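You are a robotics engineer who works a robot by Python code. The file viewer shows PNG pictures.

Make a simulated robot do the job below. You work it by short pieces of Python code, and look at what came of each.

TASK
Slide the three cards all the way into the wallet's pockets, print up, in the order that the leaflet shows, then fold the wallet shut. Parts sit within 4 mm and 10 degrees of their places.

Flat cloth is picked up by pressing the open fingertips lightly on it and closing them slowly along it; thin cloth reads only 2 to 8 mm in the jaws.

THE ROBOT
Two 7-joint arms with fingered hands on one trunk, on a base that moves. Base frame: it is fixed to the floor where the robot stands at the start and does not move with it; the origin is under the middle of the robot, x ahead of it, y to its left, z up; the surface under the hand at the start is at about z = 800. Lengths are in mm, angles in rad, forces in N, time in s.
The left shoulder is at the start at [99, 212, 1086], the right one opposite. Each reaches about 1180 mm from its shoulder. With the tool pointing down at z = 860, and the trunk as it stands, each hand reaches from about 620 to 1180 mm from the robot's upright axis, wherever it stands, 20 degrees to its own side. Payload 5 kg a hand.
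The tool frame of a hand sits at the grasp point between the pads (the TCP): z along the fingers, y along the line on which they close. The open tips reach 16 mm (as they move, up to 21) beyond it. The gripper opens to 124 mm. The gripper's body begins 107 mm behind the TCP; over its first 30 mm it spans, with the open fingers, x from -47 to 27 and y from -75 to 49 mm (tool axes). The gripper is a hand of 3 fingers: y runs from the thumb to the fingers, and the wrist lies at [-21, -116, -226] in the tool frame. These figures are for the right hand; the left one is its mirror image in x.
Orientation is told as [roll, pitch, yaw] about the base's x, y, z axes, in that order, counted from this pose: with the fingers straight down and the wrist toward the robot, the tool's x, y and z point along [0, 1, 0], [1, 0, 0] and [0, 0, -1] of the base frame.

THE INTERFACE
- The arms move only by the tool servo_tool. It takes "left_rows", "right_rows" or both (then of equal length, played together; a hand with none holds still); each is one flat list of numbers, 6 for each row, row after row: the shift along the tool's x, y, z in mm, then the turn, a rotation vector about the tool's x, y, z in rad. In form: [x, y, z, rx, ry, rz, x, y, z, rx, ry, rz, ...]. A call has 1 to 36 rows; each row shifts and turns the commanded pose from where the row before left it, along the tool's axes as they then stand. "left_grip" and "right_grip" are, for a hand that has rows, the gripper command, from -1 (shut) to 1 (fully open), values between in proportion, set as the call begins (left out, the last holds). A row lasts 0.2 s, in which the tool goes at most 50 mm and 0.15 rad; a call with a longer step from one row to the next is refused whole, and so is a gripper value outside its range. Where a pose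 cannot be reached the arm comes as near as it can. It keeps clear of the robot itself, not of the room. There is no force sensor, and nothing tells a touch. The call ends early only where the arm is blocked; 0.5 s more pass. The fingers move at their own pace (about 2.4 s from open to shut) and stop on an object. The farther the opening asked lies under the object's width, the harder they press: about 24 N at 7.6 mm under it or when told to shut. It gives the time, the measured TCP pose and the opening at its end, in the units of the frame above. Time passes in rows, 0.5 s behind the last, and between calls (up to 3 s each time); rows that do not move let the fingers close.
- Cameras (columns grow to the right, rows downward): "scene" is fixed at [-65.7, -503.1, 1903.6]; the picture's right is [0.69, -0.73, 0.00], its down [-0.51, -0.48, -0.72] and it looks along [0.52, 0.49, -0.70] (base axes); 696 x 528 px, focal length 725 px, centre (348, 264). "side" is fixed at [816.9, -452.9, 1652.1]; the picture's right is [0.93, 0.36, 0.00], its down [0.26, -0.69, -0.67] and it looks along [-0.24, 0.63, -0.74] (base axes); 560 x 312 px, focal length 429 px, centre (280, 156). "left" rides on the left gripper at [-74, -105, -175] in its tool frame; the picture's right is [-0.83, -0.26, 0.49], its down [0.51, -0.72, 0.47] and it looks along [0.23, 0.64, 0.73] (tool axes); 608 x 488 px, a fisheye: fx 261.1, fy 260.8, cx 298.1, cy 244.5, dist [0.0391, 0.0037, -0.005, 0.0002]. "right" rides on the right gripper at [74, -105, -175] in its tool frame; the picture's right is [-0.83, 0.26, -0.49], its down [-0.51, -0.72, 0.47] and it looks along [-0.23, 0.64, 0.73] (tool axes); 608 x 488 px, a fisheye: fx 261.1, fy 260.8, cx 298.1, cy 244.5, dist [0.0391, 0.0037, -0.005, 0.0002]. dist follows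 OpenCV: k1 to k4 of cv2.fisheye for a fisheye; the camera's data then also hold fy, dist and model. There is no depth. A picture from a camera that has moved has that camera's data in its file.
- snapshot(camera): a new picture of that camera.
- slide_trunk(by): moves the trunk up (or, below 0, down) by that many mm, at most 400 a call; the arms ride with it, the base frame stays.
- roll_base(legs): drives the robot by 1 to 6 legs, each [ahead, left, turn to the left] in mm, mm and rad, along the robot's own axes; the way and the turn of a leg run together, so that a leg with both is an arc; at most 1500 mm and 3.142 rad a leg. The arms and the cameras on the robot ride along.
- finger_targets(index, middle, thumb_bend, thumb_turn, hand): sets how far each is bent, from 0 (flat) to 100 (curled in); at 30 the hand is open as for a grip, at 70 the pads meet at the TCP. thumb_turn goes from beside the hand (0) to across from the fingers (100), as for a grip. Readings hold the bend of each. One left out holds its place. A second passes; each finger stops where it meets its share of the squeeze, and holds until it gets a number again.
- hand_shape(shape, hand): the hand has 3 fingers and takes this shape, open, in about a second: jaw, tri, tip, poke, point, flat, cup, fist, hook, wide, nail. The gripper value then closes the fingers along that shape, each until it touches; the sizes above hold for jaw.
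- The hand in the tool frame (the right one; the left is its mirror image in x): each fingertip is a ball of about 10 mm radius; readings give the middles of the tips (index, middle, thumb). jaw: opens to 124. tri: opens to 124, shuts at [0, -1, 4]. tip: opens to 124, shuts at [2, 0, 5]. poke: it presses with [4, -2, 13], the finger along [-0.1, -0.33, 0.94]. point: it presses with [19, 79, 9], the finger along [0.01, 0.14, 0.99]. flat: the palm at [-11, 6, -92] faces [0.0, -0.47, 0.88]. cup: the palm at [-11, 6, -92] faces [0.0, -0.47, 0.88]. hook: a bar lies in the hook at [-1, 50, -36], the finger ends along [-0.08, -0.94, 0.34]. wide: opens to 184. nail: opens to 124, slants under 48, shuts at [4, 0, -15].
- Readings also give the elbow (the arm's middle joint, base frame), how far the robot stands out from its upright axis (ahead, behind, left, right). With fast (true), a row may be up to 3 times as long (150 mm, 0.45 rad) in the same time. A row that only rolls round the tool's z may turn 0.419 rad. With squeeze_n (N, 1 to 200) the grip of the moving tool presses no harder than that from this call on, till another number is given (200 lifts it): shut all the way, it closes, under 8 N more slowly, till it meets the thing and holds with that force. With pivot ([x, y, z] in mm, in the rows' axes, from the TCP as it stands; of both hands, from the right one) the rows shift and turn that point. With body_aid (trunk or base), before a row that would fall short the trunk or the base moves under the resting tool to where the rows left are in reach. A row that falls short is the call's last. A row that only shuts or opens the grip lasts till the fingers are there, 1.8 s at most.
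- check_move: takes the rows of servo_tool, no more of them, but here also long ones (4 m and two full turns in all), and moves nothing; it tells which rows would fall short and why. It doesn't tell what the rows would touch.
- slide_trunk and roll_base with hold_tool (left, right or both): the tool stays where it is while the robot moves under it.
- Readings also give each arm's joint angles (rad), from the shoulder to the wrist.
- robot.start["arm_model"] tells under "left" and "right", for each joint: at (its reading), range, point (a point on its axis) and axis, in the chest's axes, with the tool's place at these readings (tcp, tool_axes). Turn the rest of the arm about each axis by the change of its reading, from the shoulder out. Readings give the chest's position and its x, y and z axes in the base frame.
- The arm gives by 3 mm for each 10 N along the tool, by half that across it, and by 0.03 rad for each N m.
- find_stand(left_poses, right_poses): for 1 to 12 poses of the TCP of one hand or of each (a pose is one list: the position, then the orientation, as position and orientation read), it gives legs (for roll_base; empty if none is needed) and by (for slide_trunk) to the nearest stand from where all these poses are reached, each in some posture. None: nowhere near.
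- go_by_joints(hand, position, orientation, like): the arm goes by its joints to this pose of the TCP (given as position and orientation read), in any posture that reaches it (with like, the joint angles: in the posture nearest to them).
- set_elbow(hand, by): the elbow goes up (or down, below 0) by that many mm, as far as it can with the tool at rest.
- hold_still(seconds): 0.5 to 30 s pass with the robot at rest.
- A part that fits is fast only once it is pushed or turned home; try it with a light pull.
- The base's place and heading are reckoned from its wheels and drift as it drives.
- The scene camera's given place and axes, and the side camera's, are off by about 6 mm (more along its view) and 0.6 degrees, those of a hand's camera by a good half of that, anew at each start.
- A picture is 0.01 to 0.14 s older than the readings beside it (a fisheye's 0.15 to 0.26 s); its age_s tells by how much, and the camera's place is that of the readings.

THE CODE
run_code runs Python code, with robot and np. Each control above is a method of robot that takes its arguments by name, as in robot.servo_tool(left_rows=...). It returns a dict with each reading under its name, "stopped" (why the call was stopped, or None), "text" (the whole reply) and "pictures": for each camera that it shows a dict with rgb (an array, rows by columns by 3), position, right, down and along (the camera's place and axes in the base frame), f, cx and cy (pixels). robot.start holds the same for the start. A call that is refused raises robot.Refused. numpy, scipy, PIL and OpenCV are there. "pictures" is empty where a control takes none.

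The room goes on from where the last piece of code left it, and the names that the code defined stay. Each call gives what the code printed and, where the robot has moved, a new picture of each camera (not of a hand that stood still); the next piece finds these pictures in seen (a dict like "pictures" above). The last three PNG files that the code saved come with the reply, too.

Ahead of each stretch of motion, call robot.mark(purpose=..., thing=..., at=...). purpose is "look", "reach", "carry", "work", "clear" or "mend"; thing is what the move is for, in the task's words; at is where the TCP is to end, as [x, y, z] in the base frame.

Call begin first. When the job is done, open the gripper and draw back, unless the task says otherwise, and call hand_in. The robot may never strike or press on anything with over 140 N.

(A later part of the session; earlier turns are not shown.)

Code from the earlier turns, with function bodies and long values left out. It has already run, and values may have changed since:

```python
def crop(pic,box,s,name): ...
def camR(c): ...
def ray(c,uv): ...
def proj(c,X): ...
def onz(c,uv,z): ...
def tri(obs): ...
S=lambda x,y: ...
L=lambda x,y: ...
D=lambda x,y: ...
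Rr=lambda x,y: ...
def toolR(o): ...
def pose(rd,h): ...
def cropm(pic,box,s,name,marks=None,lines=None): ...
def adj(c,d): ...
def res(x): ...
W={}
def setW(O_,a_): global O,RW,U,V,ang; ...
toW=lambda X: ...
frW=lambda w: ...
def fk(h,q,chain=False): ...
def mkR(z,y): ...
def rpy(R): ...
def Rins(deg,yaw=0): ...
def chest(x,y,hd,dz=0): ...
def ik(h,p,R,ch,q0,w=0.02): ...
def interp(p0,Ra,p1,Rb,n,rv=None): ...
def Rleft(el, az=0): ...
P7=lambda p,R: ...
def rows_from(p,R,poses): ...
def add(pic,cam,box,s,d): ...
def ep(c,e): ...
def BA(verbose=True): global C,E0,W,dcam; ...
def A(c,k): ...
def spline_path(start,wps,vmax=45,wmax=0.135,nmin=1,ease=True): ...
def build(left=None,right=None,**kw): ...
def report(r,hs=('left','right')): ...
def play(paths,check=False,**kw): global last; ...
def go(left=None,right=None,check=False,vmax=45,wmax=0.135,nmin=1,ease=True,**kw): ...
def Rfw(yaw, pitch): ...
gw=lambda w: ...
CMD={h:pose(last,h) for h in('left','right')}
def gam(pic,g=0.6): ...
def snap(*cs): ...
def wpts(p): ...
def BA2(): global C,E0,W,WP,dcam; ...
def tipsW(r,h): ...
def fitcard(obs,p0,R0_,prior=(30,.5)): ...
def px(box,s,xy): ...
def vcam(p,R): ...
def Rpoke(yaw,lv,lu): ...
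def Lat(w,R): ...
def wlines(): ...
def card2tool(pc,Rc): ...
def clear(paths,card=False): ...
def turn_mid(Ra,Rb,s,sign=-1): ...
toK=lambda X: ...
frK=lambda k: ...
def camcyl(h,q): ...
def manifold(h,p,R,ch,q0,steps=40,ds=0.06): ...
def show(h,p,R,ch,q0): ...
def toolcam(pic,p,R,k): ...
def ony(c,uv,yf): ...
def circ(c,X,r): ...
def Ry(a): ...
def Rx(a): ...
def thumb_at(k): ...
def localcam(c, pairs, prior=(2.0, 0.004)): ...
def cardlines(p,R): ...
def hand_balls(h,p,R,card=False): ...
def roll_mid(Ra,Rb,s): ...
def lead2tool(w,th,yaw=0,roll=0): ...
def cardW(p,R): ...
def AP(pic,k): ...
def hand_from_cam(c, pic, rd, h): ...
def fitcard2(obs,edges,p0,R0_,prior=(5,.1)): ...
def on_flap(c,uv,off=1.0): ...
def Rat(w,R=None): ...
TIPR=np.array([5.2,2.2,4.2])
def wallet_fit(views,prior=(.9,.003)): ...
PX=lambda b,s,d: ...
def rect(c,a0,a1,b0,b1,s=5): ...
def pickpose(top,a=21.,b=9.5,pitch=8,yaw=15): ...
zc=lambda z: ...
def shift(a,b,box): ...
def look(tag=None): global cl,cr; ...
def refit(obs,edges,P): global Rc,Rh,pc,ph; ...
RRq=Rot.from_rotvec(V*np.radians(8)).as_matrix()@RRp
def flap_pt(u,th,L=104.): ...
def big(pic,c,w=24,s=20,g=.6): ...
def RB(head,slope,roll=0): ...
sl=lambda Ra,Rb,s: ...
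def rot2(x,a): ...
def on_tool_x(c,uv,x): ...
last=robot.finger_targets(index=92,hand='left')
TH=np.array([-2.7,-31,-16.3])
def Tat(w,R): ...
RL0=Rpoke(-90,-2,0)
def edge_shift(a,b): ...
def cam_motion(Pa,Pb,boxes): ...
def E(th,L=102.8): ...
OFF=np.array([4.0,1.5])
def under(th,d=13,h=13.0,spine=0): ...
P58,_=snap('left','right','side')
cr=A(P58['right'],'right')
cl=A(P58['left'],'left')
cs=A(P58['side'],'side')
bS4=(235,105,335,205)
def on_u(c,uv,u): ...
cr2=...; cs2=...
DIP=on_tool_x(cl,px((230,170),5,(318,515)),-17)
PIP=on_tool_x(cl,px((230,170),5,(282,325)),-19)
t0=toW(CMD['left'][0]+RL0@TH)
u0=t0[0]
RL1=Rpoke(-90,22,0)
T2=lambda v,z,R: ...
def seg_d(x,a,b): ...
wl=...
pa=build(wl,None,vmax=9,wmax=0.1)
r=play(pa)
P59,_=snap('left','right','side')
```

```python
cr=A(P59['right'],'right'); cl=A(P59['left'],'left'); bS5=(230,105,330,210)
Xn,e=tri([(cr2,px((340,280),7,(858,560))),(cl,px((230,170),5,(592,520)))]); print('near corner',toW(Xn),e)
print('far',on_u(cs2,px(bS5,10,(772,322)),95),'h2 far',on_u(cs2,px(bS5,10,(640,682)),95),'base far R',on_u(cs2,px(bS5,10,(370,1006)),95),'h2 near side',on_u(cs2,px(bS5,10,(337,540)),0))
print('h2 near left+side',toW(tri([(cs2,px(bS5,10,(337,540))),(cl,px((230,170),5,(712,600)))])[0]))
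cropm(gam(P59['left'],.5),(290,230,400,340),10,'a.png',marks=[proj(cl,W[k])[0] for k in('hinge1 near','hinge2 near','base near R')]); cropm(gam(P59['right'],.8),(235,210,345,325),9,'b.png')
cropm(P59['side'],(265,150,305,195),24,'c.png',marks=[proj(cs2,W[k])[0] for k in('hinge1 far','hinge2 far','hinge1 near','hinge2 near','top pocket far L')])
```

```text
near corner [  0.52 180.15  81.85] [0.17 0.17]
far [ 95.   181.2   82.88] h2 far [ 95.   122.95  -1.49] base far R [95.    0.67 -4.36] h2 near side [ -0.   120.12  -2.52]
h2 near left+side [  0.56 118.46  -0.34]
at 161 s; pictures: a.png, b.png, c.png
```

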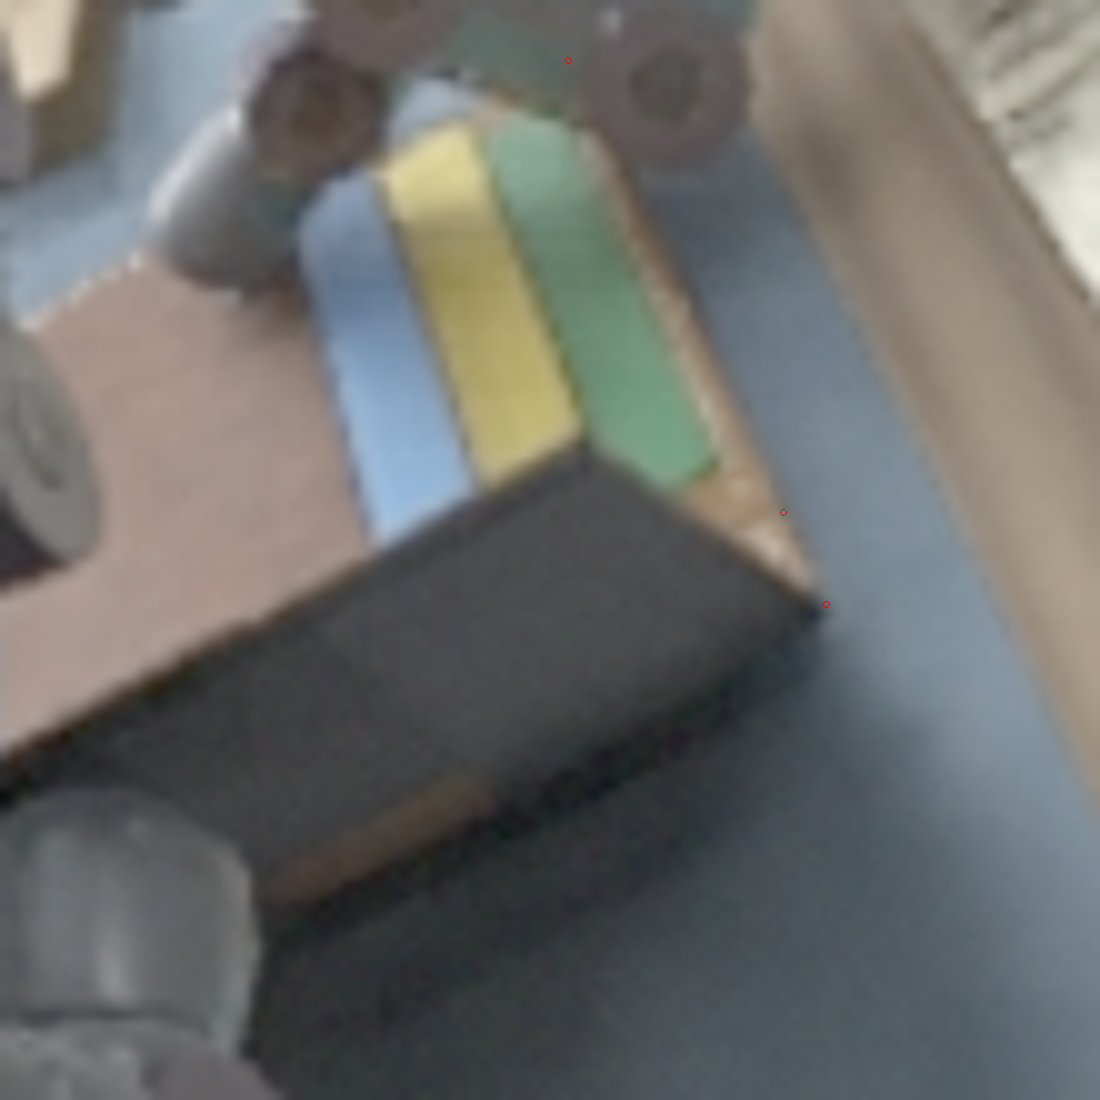

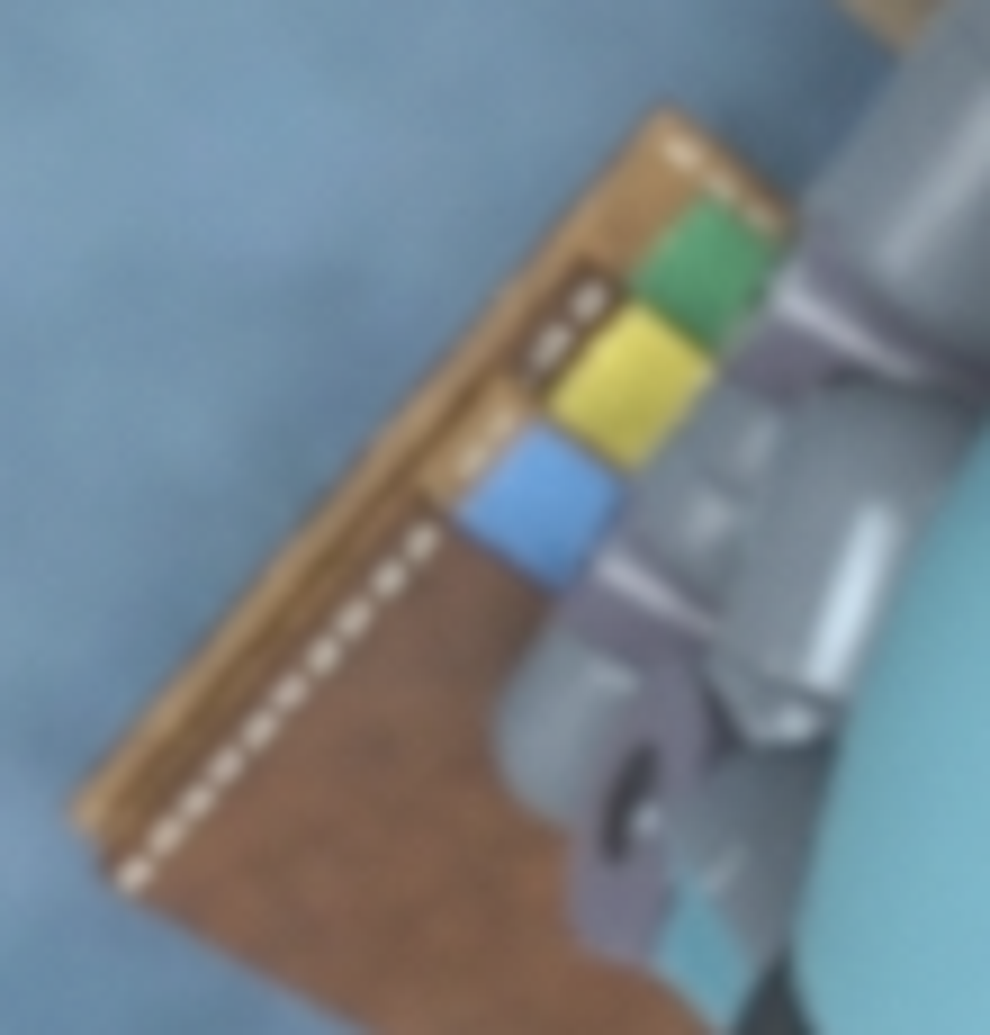

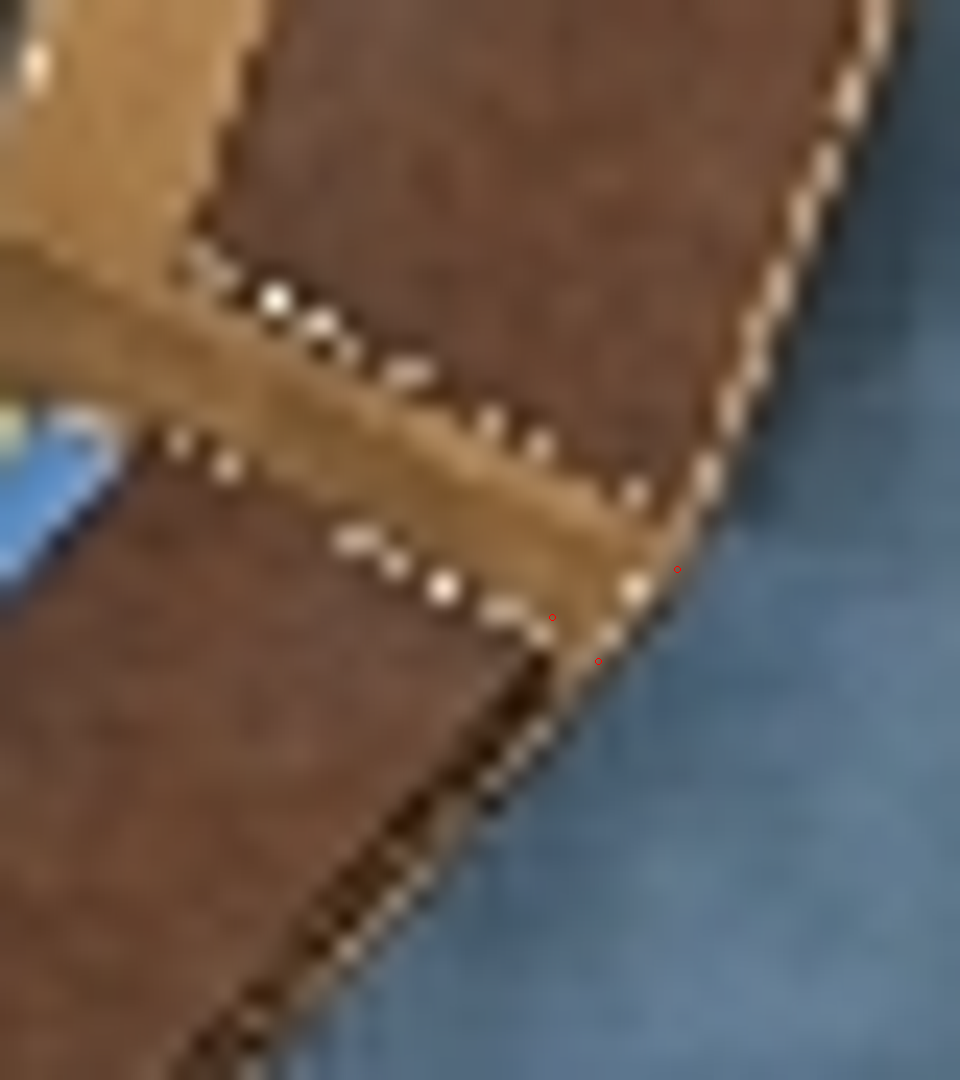

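```python
wl=[Tat([u0,*under(th,8+(th>85),13,max(0,th-90)/2)],RL1) for th in(63,72,81,90,99,107,115)]
pa=build(wl,None,vmax=13,wmax=0.1); print(len(pa['left'])); clear(pa)
robot.mark(purpose='work',thing='wallet flap',at=pa['left'][-1][0].tolist())
r=play(pa); print(toW(tipsW(r,'left'))[2],r['left_fingertips'][2],r['left_elbow'])
P60,_=snap('left','right','side')
print('base',shift(P59['right'],P60['right'],(240,268,280,318)))
cropm(gam(P60['left'],.55),(230,200,430,430),5,'a.png'); cropm(gam(P60['right'],.8),(230,210,470,460),4.5,'b.png'); cropm(P60['side'],(225,110,325,215),10,'c.png')
```

```text
10
hand-hand, left low, right low, over cards [(78, 53, 1, None), (73, 58, 1, None), (66, 65, 1, None), (59, 70, 1, None), (51, 73, 1, None), (44, 75, 1, None), (34, 76, 1, None), (23, 76, 1, None), (16, 75, 1, None), (13, 74, 1, None)]
left W [53.32 55.42 87.64] err [ 3.05  3.3  -1.24] rot err [ 0.05 -0.48 -0.29] w 22.6 q [ 2.03  0.7  -1.32  1.21  2.38 -1.32 -1.32]
[50.26 90.28 91.15] [-3.2, -31.0, -16.3] [226.5, 567.9, 1028.9]
base [ 0.14 -0.14]
at 163 s; pictures: scene, left, side, a.png, b.png, c.png
```

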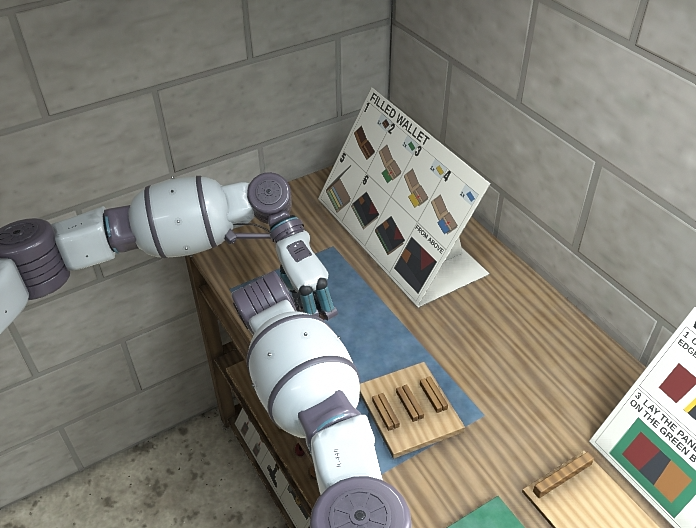

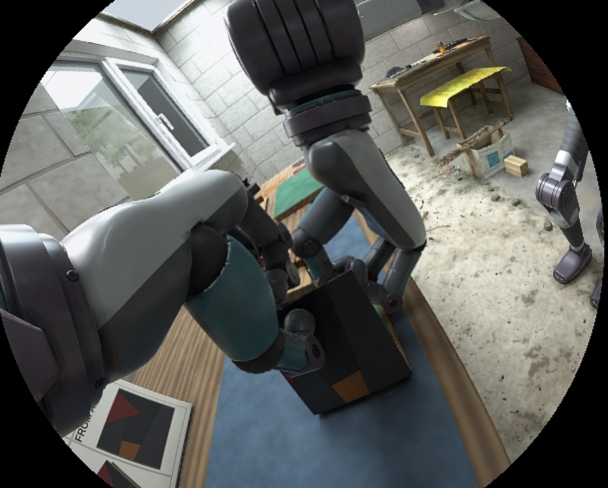

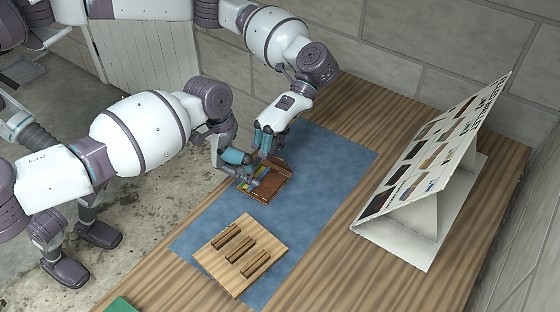

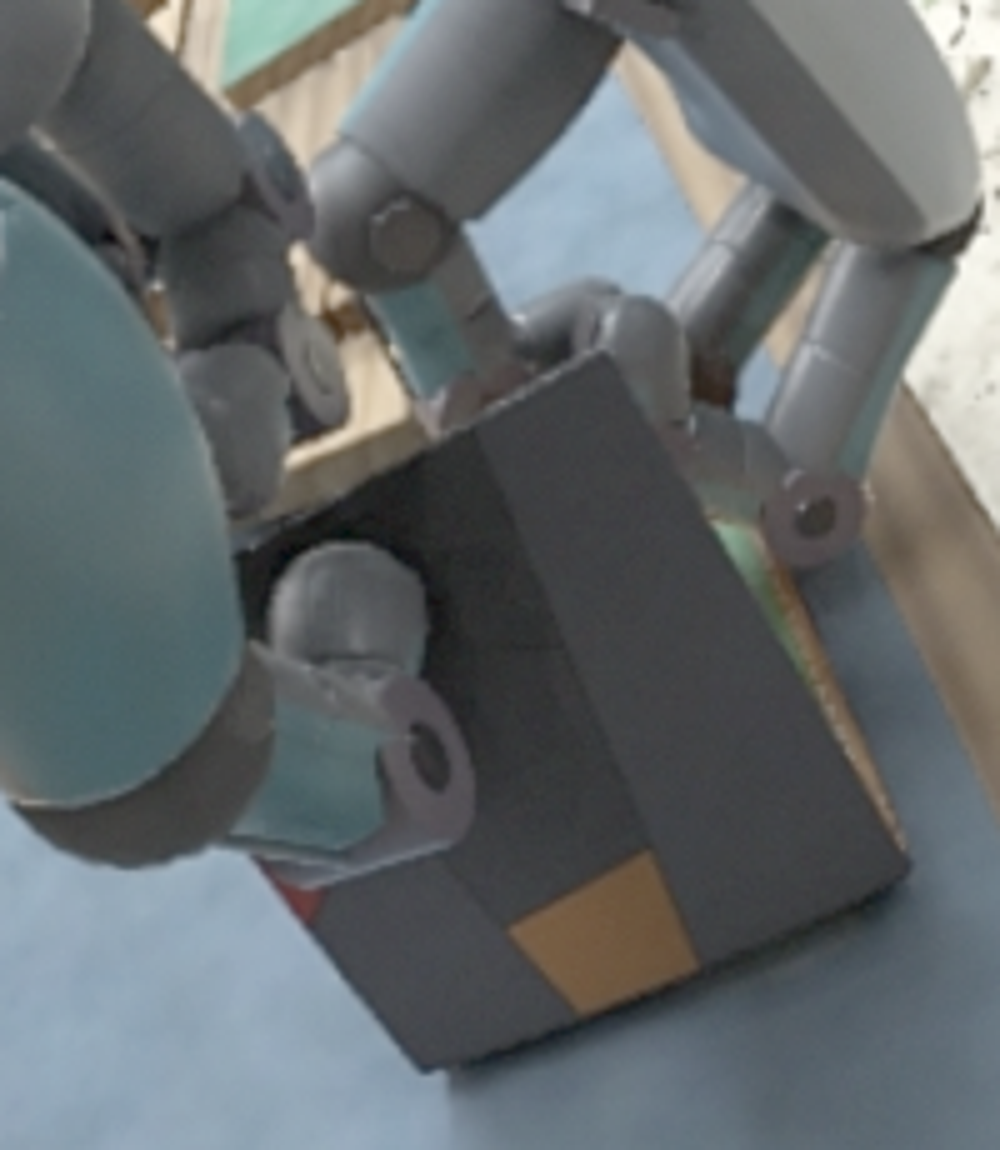

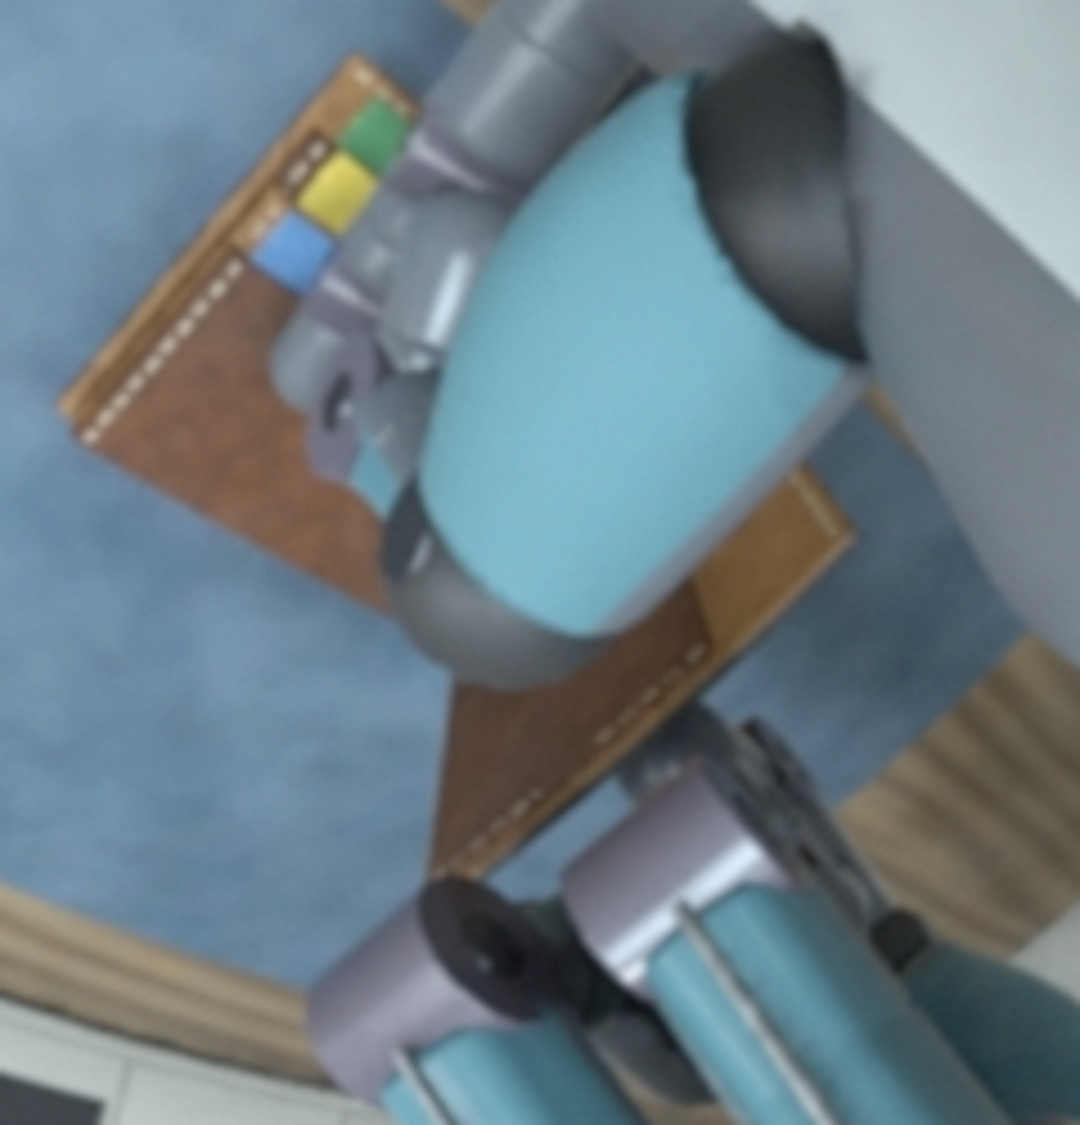

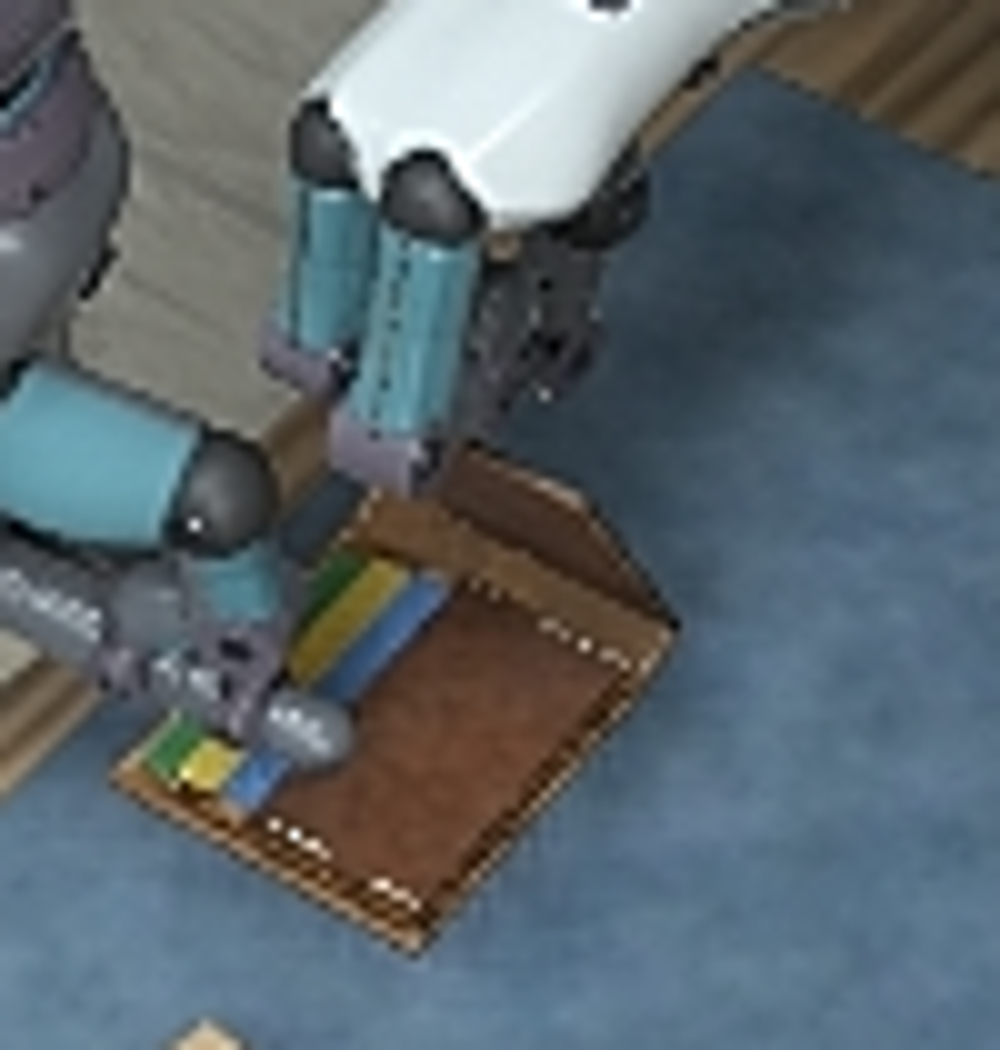

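```python
cl=A(P60['left'],'left'); bS6=(225,110,325,215)
Xn,e=tri([(cr2,px((230,210),4.5,(858,535))),(cl,px((230,200),5,(603,347)))]); print('near corner',toW(Xn),e)
print('far',on_u(cs2,px(bS6,10,(580,497)),95),'h2 far',on_u(cs2,px(bS6,10,(678,628)),95), 'h2 near (left cam)',on_u(cl,px((230,200),5,(908,858)),0))
r0=toW(CMD['right'][0]+RRq@TIPR)
wr=[Rat(r0+[-1,0,7],RRq),Rat([15,18,38],RRq),Rat([-45,-10,62],RRq),Rat([-85,-50,95],RRq)]
pr=build(None,wr,vmax=35); print(len(pr['right'])); clear(pr); play(pr,check=True)
```

```text
near corner [ 0.69 73.19 97.27] [0.64 0.64]
far [95.   70.47 99.71] h2 far [ 95.   116.89   6.09] h2 near (left cam) [ -0.   120.94  13.8 ]
8
hand-hand, left low, right low, over cards [(10, 74, 9, None), (20, 74, 17, None), (45, 74, 26, None), (71, 74, 36, None), (95, 74, 47, None), (119, 74, 62, None), (134, 74, 73, None), (140, 74, 78, None)]
8 every row is in reach
right fingertips at the last pose, as now bent (base frame): [[390.0, 105.0, 900.0], [346.0, 122.0, 943.0], [349.0, 101.0, 936.0]]
at 163 s; pictures: scene, side
```

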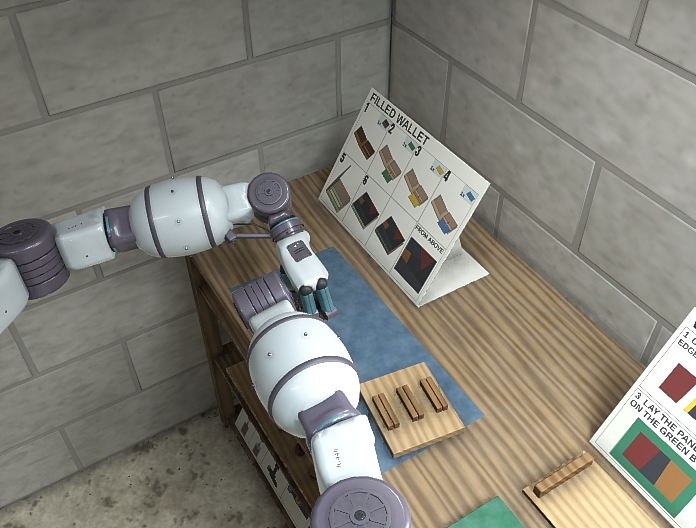

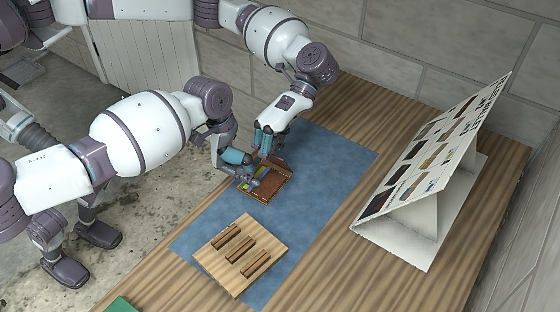

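```python
robot.mark(purpose='clear',thing='wallet',at=pr['right'][-1][0].tolist())
r=play(pr)
Pa,_=snap('right')
RL2=Rpoke(-90,12,0)
wl=[Tat([u0,*under(th,13,13,th-90)],sl(RL1,RL2,(th-116)/64)) for th in(123,130,138,145)]
pa=build(wl,None,vmax=12,wmax=0.1); print(len(pa['left'])); clear(pa)
robot.mark(purpose='work',thing='wallet flap',at=pa['left'][-1][0].tolist())
r=play(pa); print(toW(tipsW(r,'left'))[2],r['left_fingertips'][2])
P61,_=snap('left','right','side')
cropm(gam(P61['left'],.55),(230,230,430,440),5,'a.png'); cropm(gam(P61['right'],.8),(170,240,370,420),6,'b.png'); cropm(P61['side'],(215,120,315,215),10,'c.png'); cropm(gam(Pa['right'],.8),(170,240,370,420),6,'d.png')
```

```text
right W [-89.31 -47.2  100.64] err [-1.77 -1.65  0.82] rot err [ 0.08 -0.18  0.19] w 0.1 q [ 2.33  0.46 -1.6   2.03 -1.73  1.44  1.61]
6
hand-hand, left low, right low, over cards [(137, 73, 78, None), (131, 70, 78, None), (125, 66, 78, None), (119, 61, 78, None), (115, 55, 78, None), (113, 52, 78, None)]
left W [51.25 11.98 66.84] err [ 0.98  4.   -0.35] rot err [-0.24 -0.27 -0.33] w 22.8 q [ 2.05  0.66 -1.38  1.26  2.31 -1.24 -1.26]
[48.22 46.49 72.93] [-3.2, -31.0, -16.3]
at 167 s; pictures: scene, right, left, side, b.png, c.png, d.png
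```

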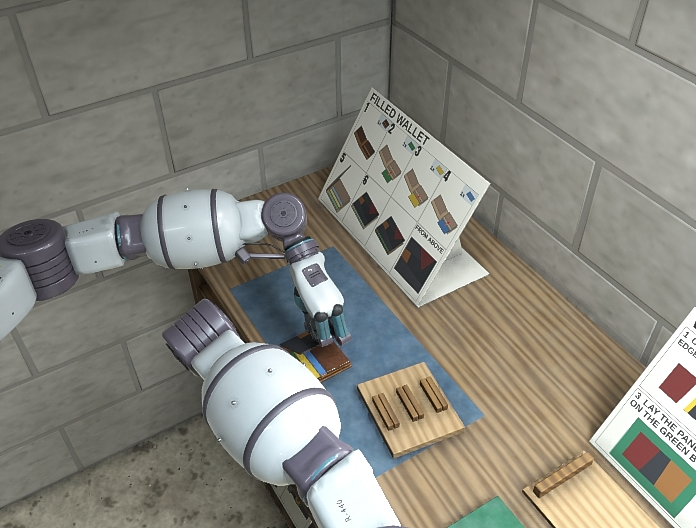

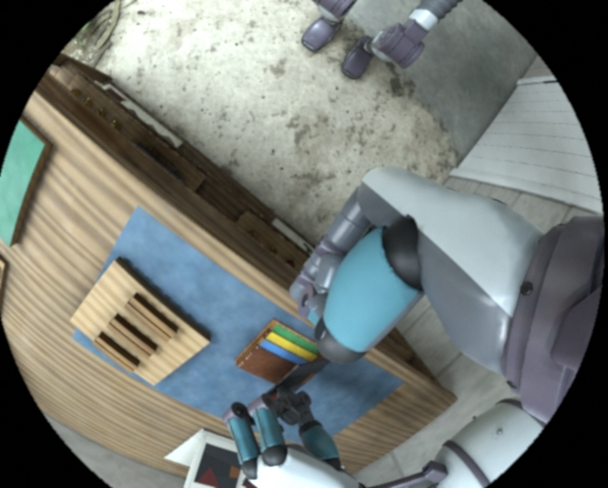

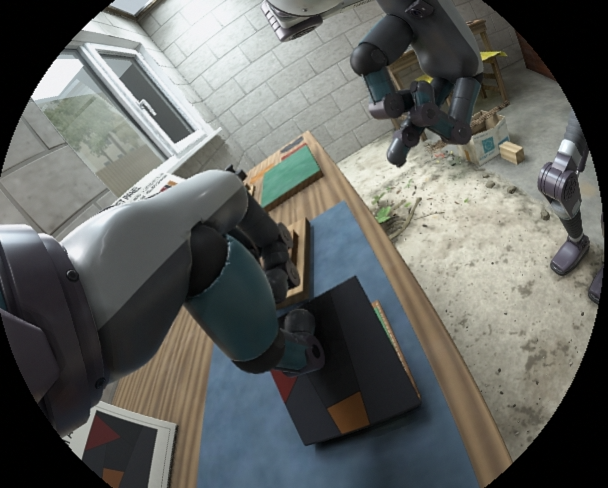

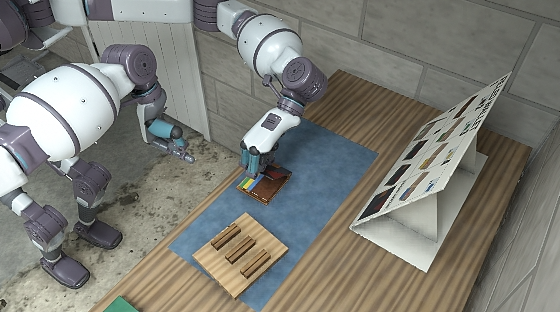

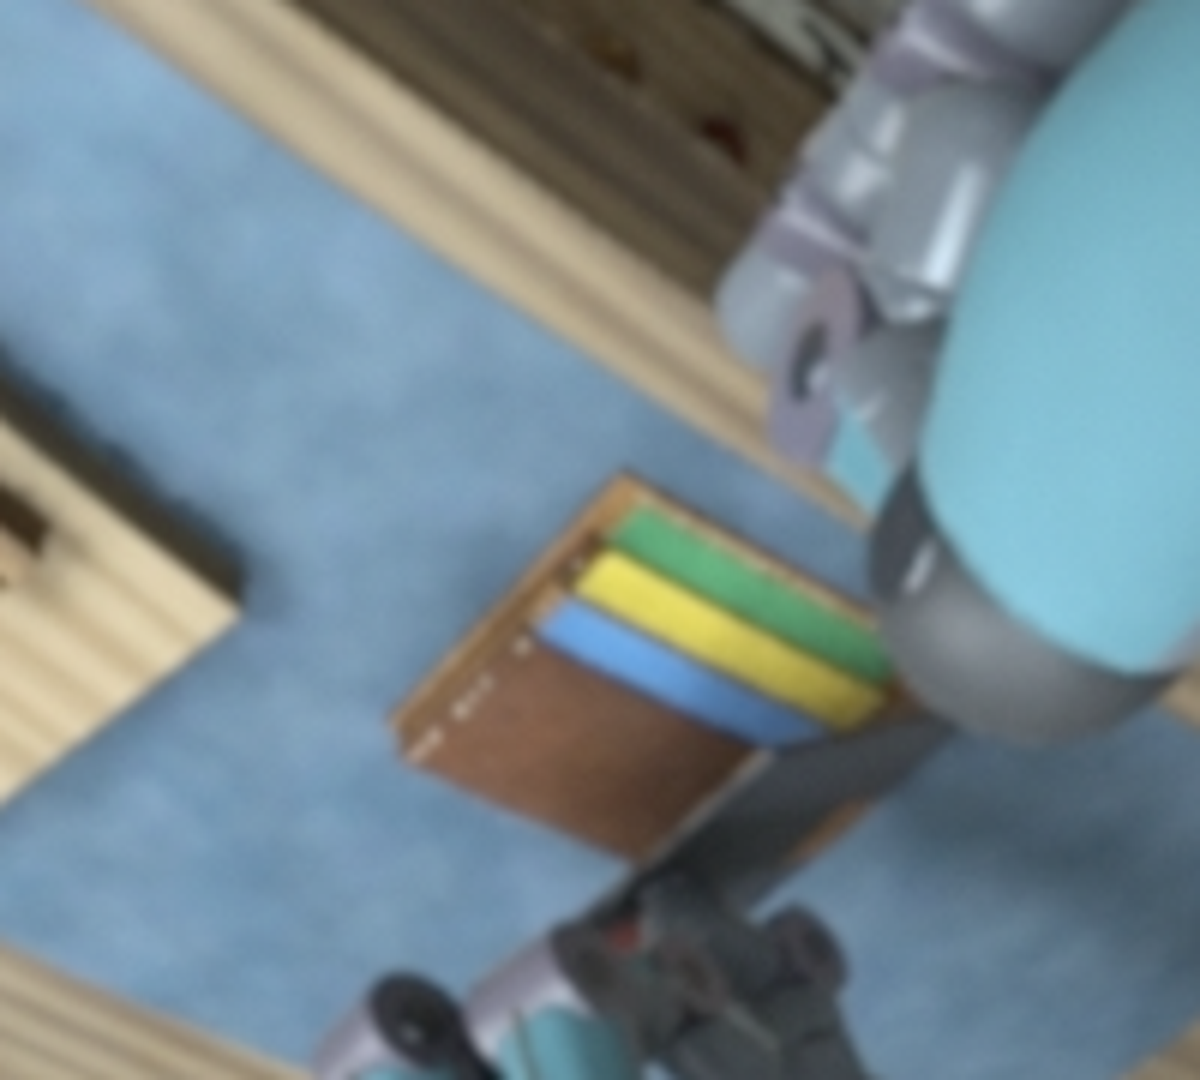

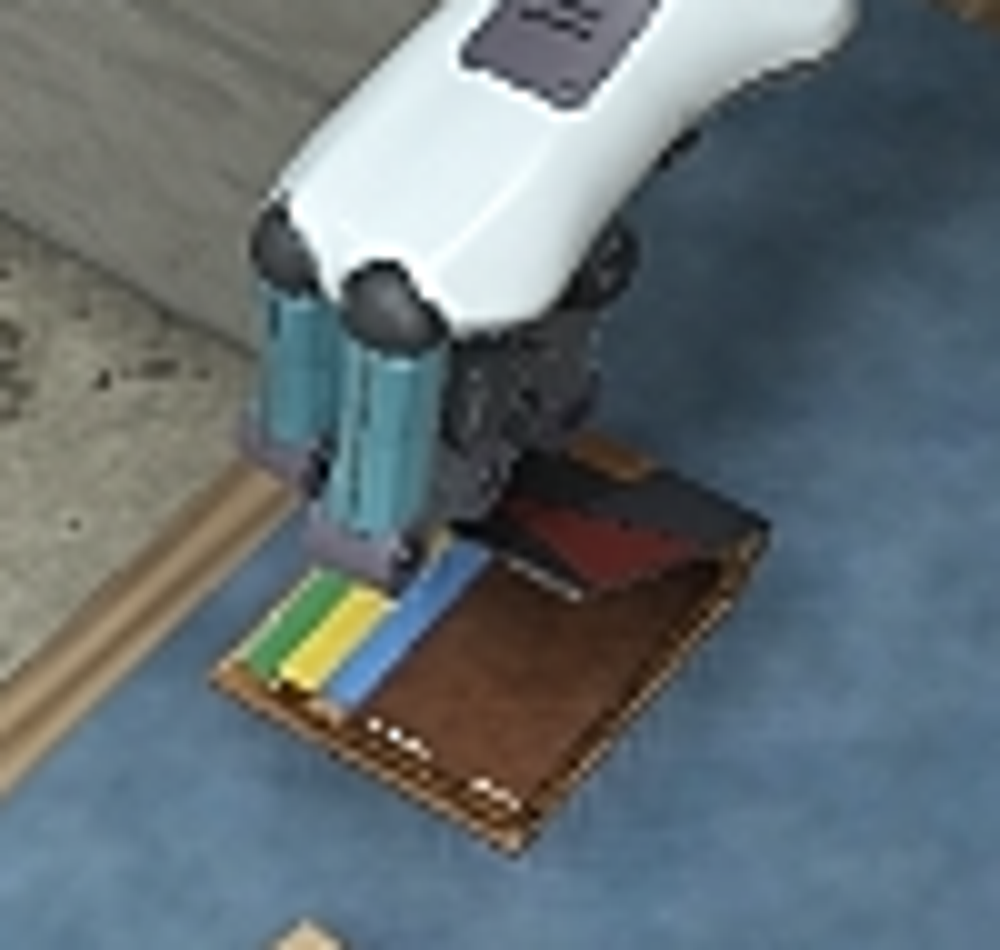

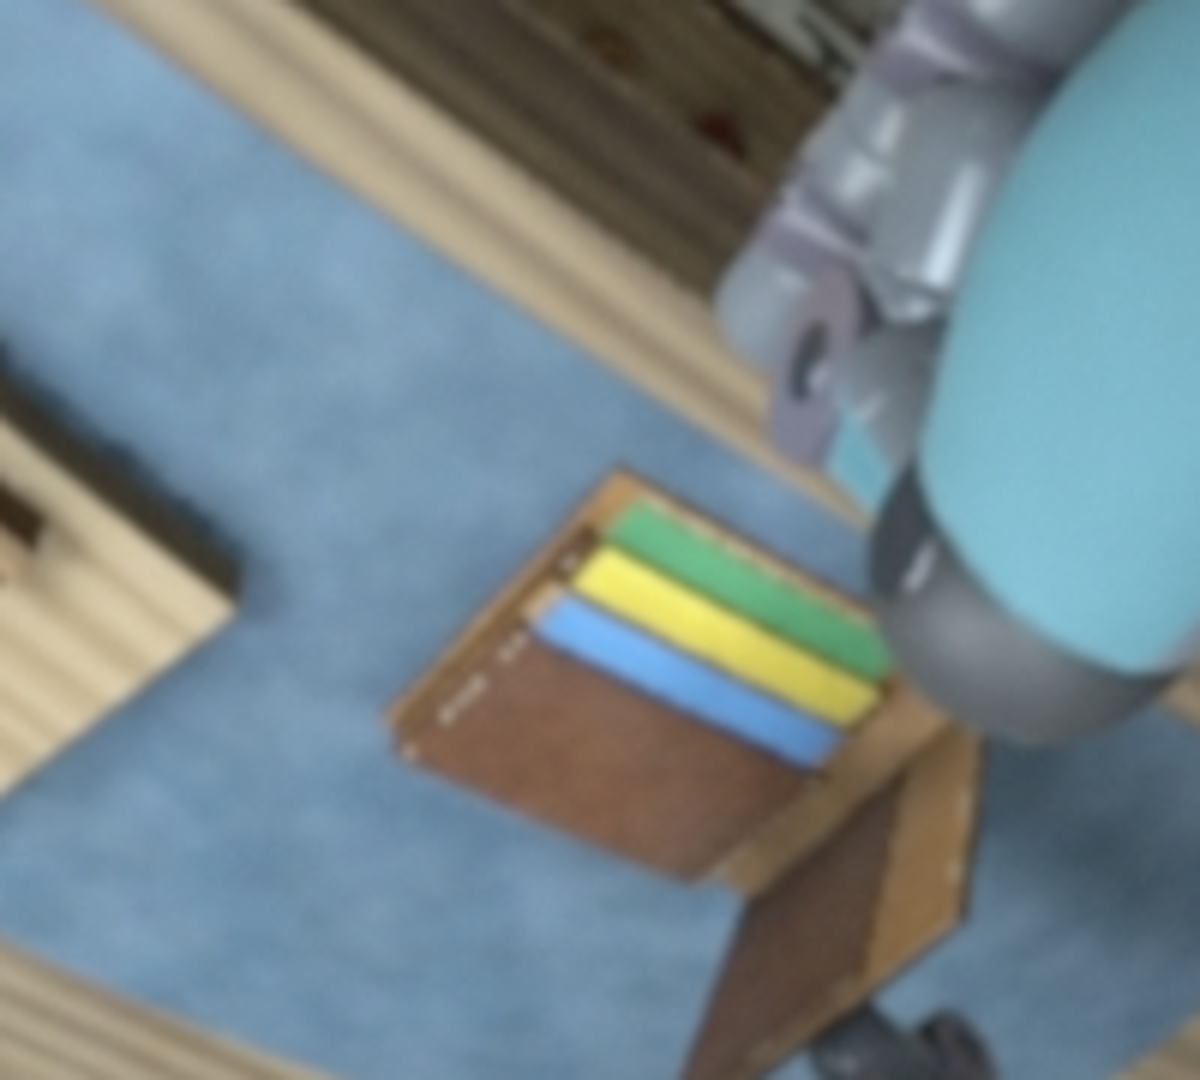

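```python
wl=[Tat([u0,*under(th,d,13,th-90)],sl(RL1,RL2,(th-116)/64)) for th,d in((153,14),(161,15.5),(169,17),(176,18))]
vend=under(180,18.5,13,90)[0]
wl+=[Tat([u0,vend,28],RL2)]
pa=build(wl,None,vmax=11,wmax=0.1); pa['left']+=[Tat([u0,vend,26],RL2),Tat([u0,vend,24.6],RL2)]; print(len(pa['left']),vend); clear(pa)
robot.mark(purpose='work',thing='wallet flap',at=pa['left'][-1][0].tolist())
r=play(pa); print(toW(tipsW(r,'left'))[2],r['left_fingertips'][2])
P62,_=snap('left','right','side','scene')
cropm(gam(P62['left'],.55),(250,250,450,470),5,'a.png'); cropm(gam(P62['right'],.7),(220,300,350,410),9,'b.png'); cropm(P62['side'],(225,145,305,215),14,'c.png')
```

```text
10 15.299999999999997
hand-hand, left low, right low, over cards [(112, 50, 78, None), (110, 46, 78, None), (108, 38, 78, None), (107, 30, 78, None), (107, 21, 78, None), (106, 13, 78, None), (105, 6, 78, None), (104, 4, 78, None), (104, 2, 78, None), (104, 0, 78, None)]
left W [ 50.95 -15.93  15.64] err [0.68 2.48 0.54] rot err [ 0.31 -0.39 -0.11] w 22.3 q [ 2.03  0.62 -1.44  1.29  2.21 -1.18 -1.21]
[49.15 18.58 25.95] [-1.8, -31.7, -17.1]
at 169 s; pictures: scene, left, side, a.png, b.png, c.png
```

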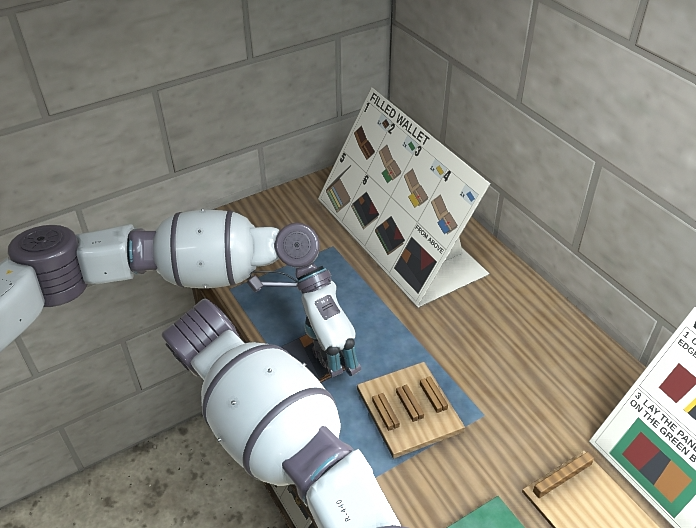

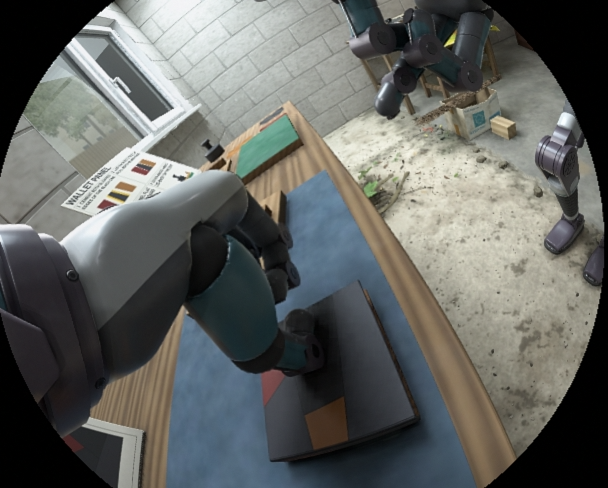

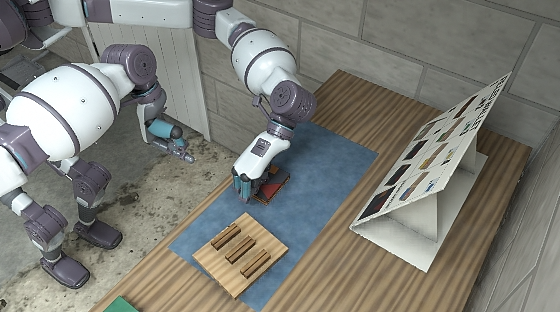

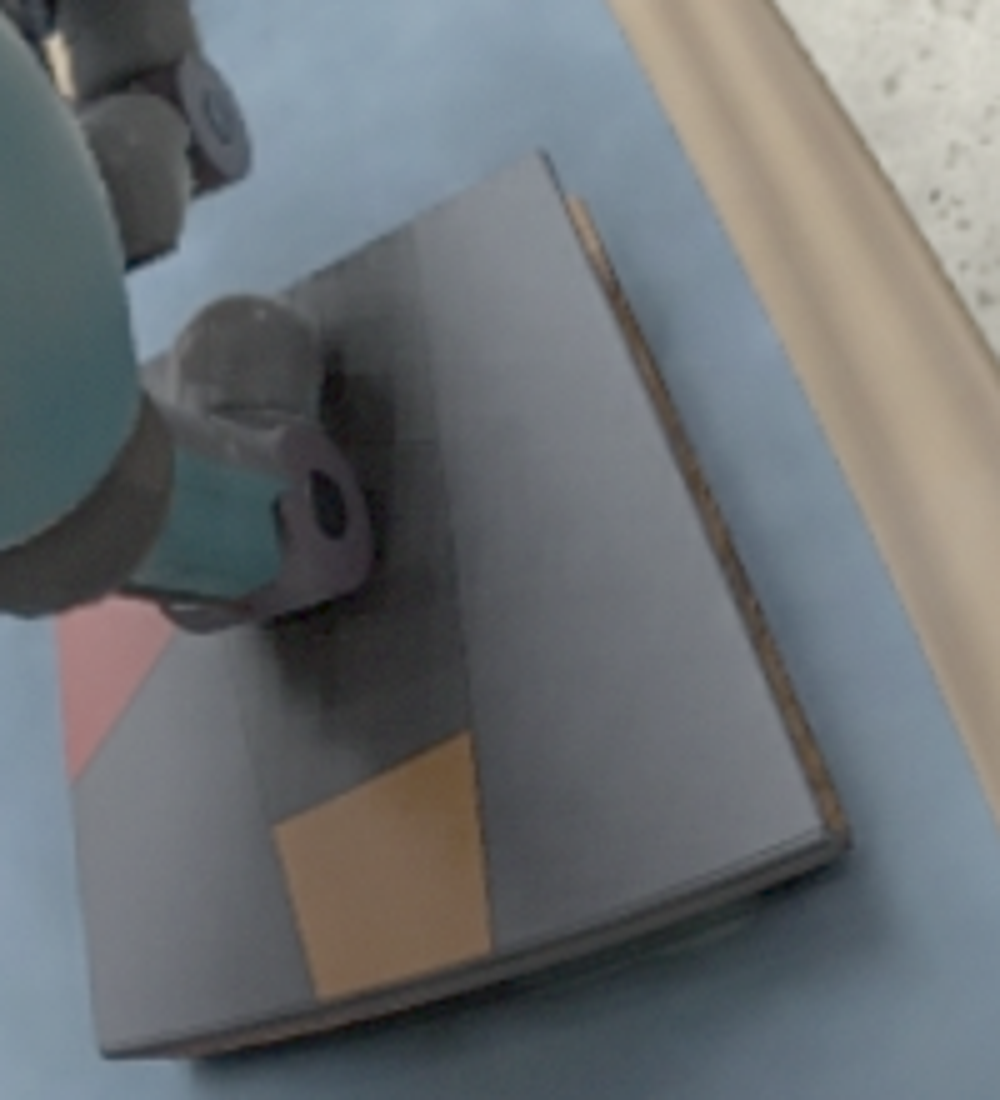

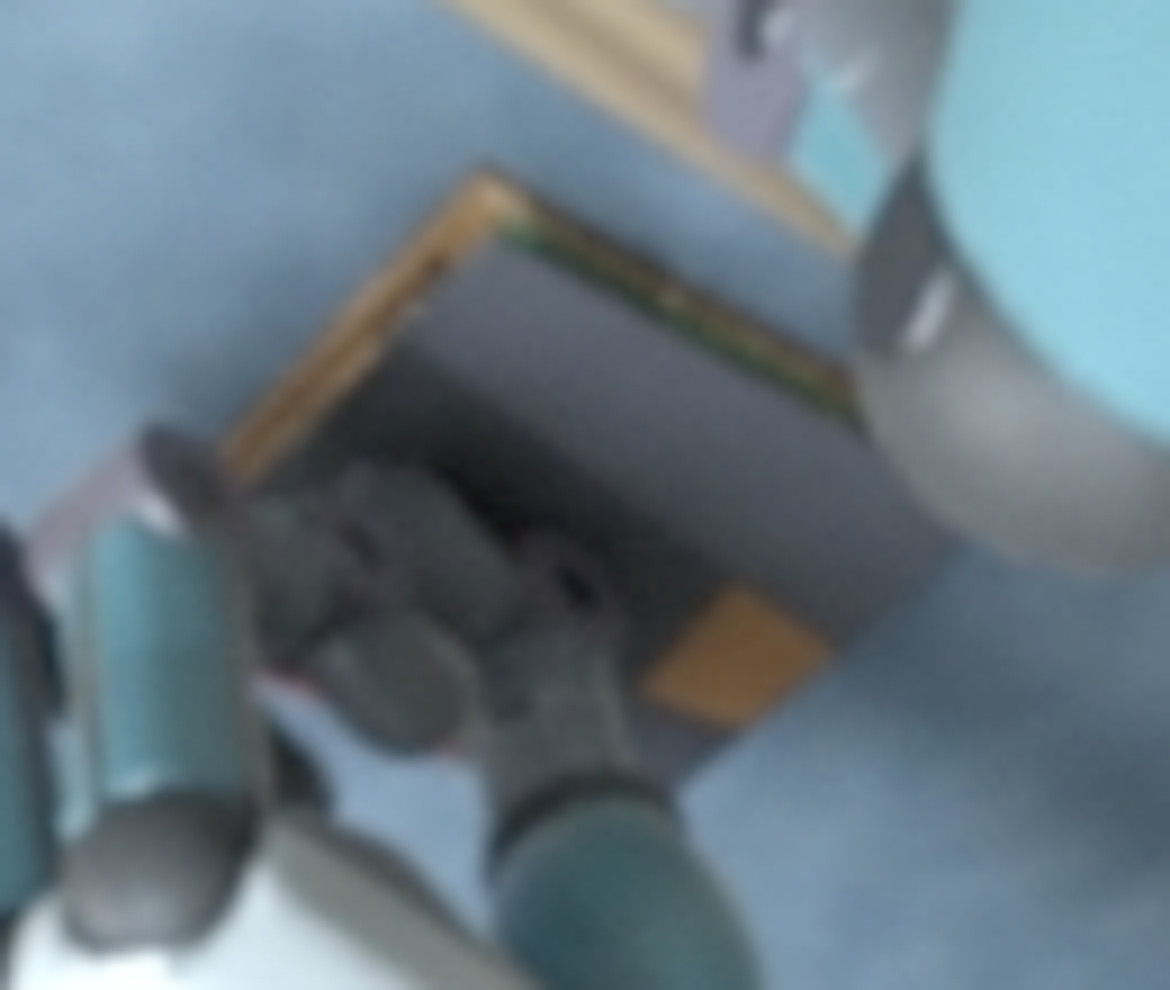

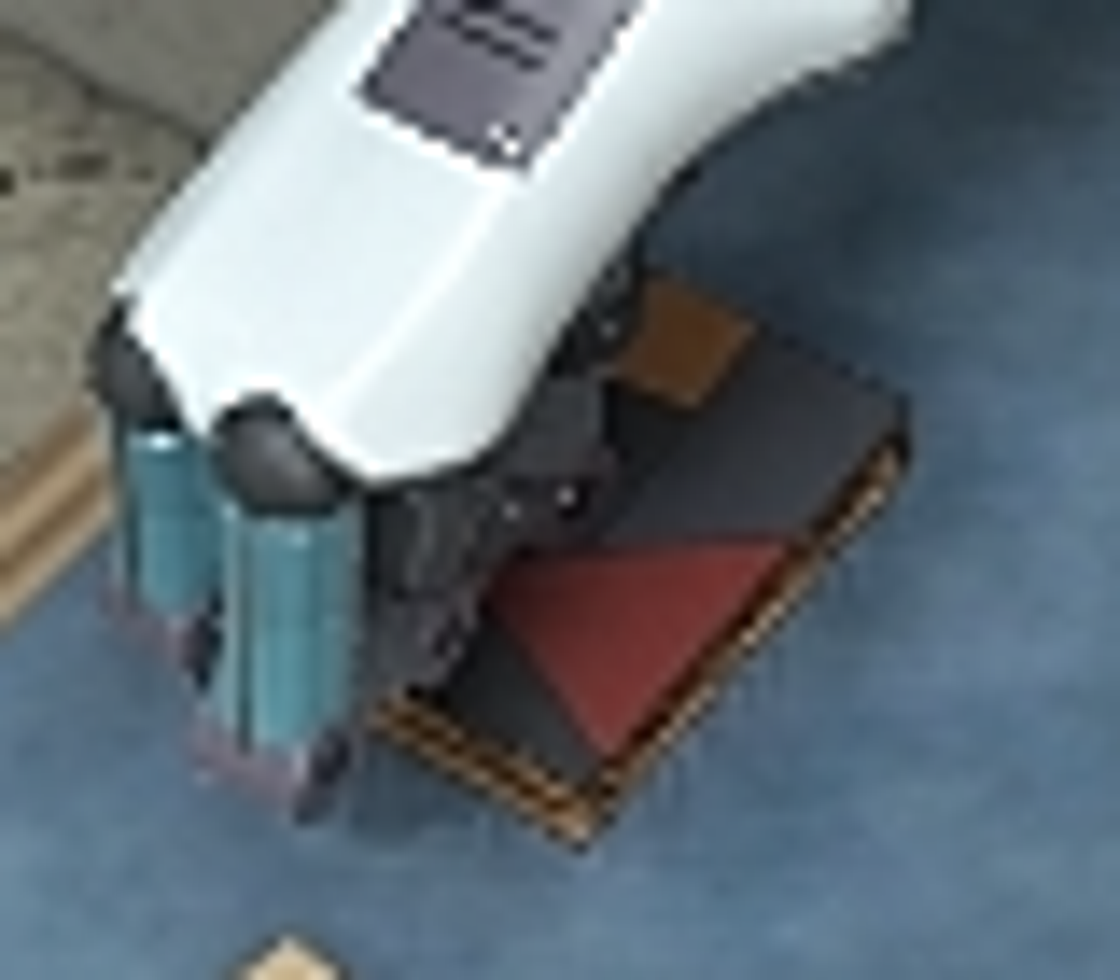

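```python
P63,r=snap('side','scene','right','left')
print(r.keys())
print(r['text'][:1500])
print(CMD['left'][0], frW(CMD['left'][0]))
import inspect
```

```text
dict_keys(['stopped', 'text', 'taken', 'pictures'])
taken
[529.36 103.04 818.86] [1023.55  111.16 1622.62]
at 169 s; pictures: none, as the robot has not moved
```

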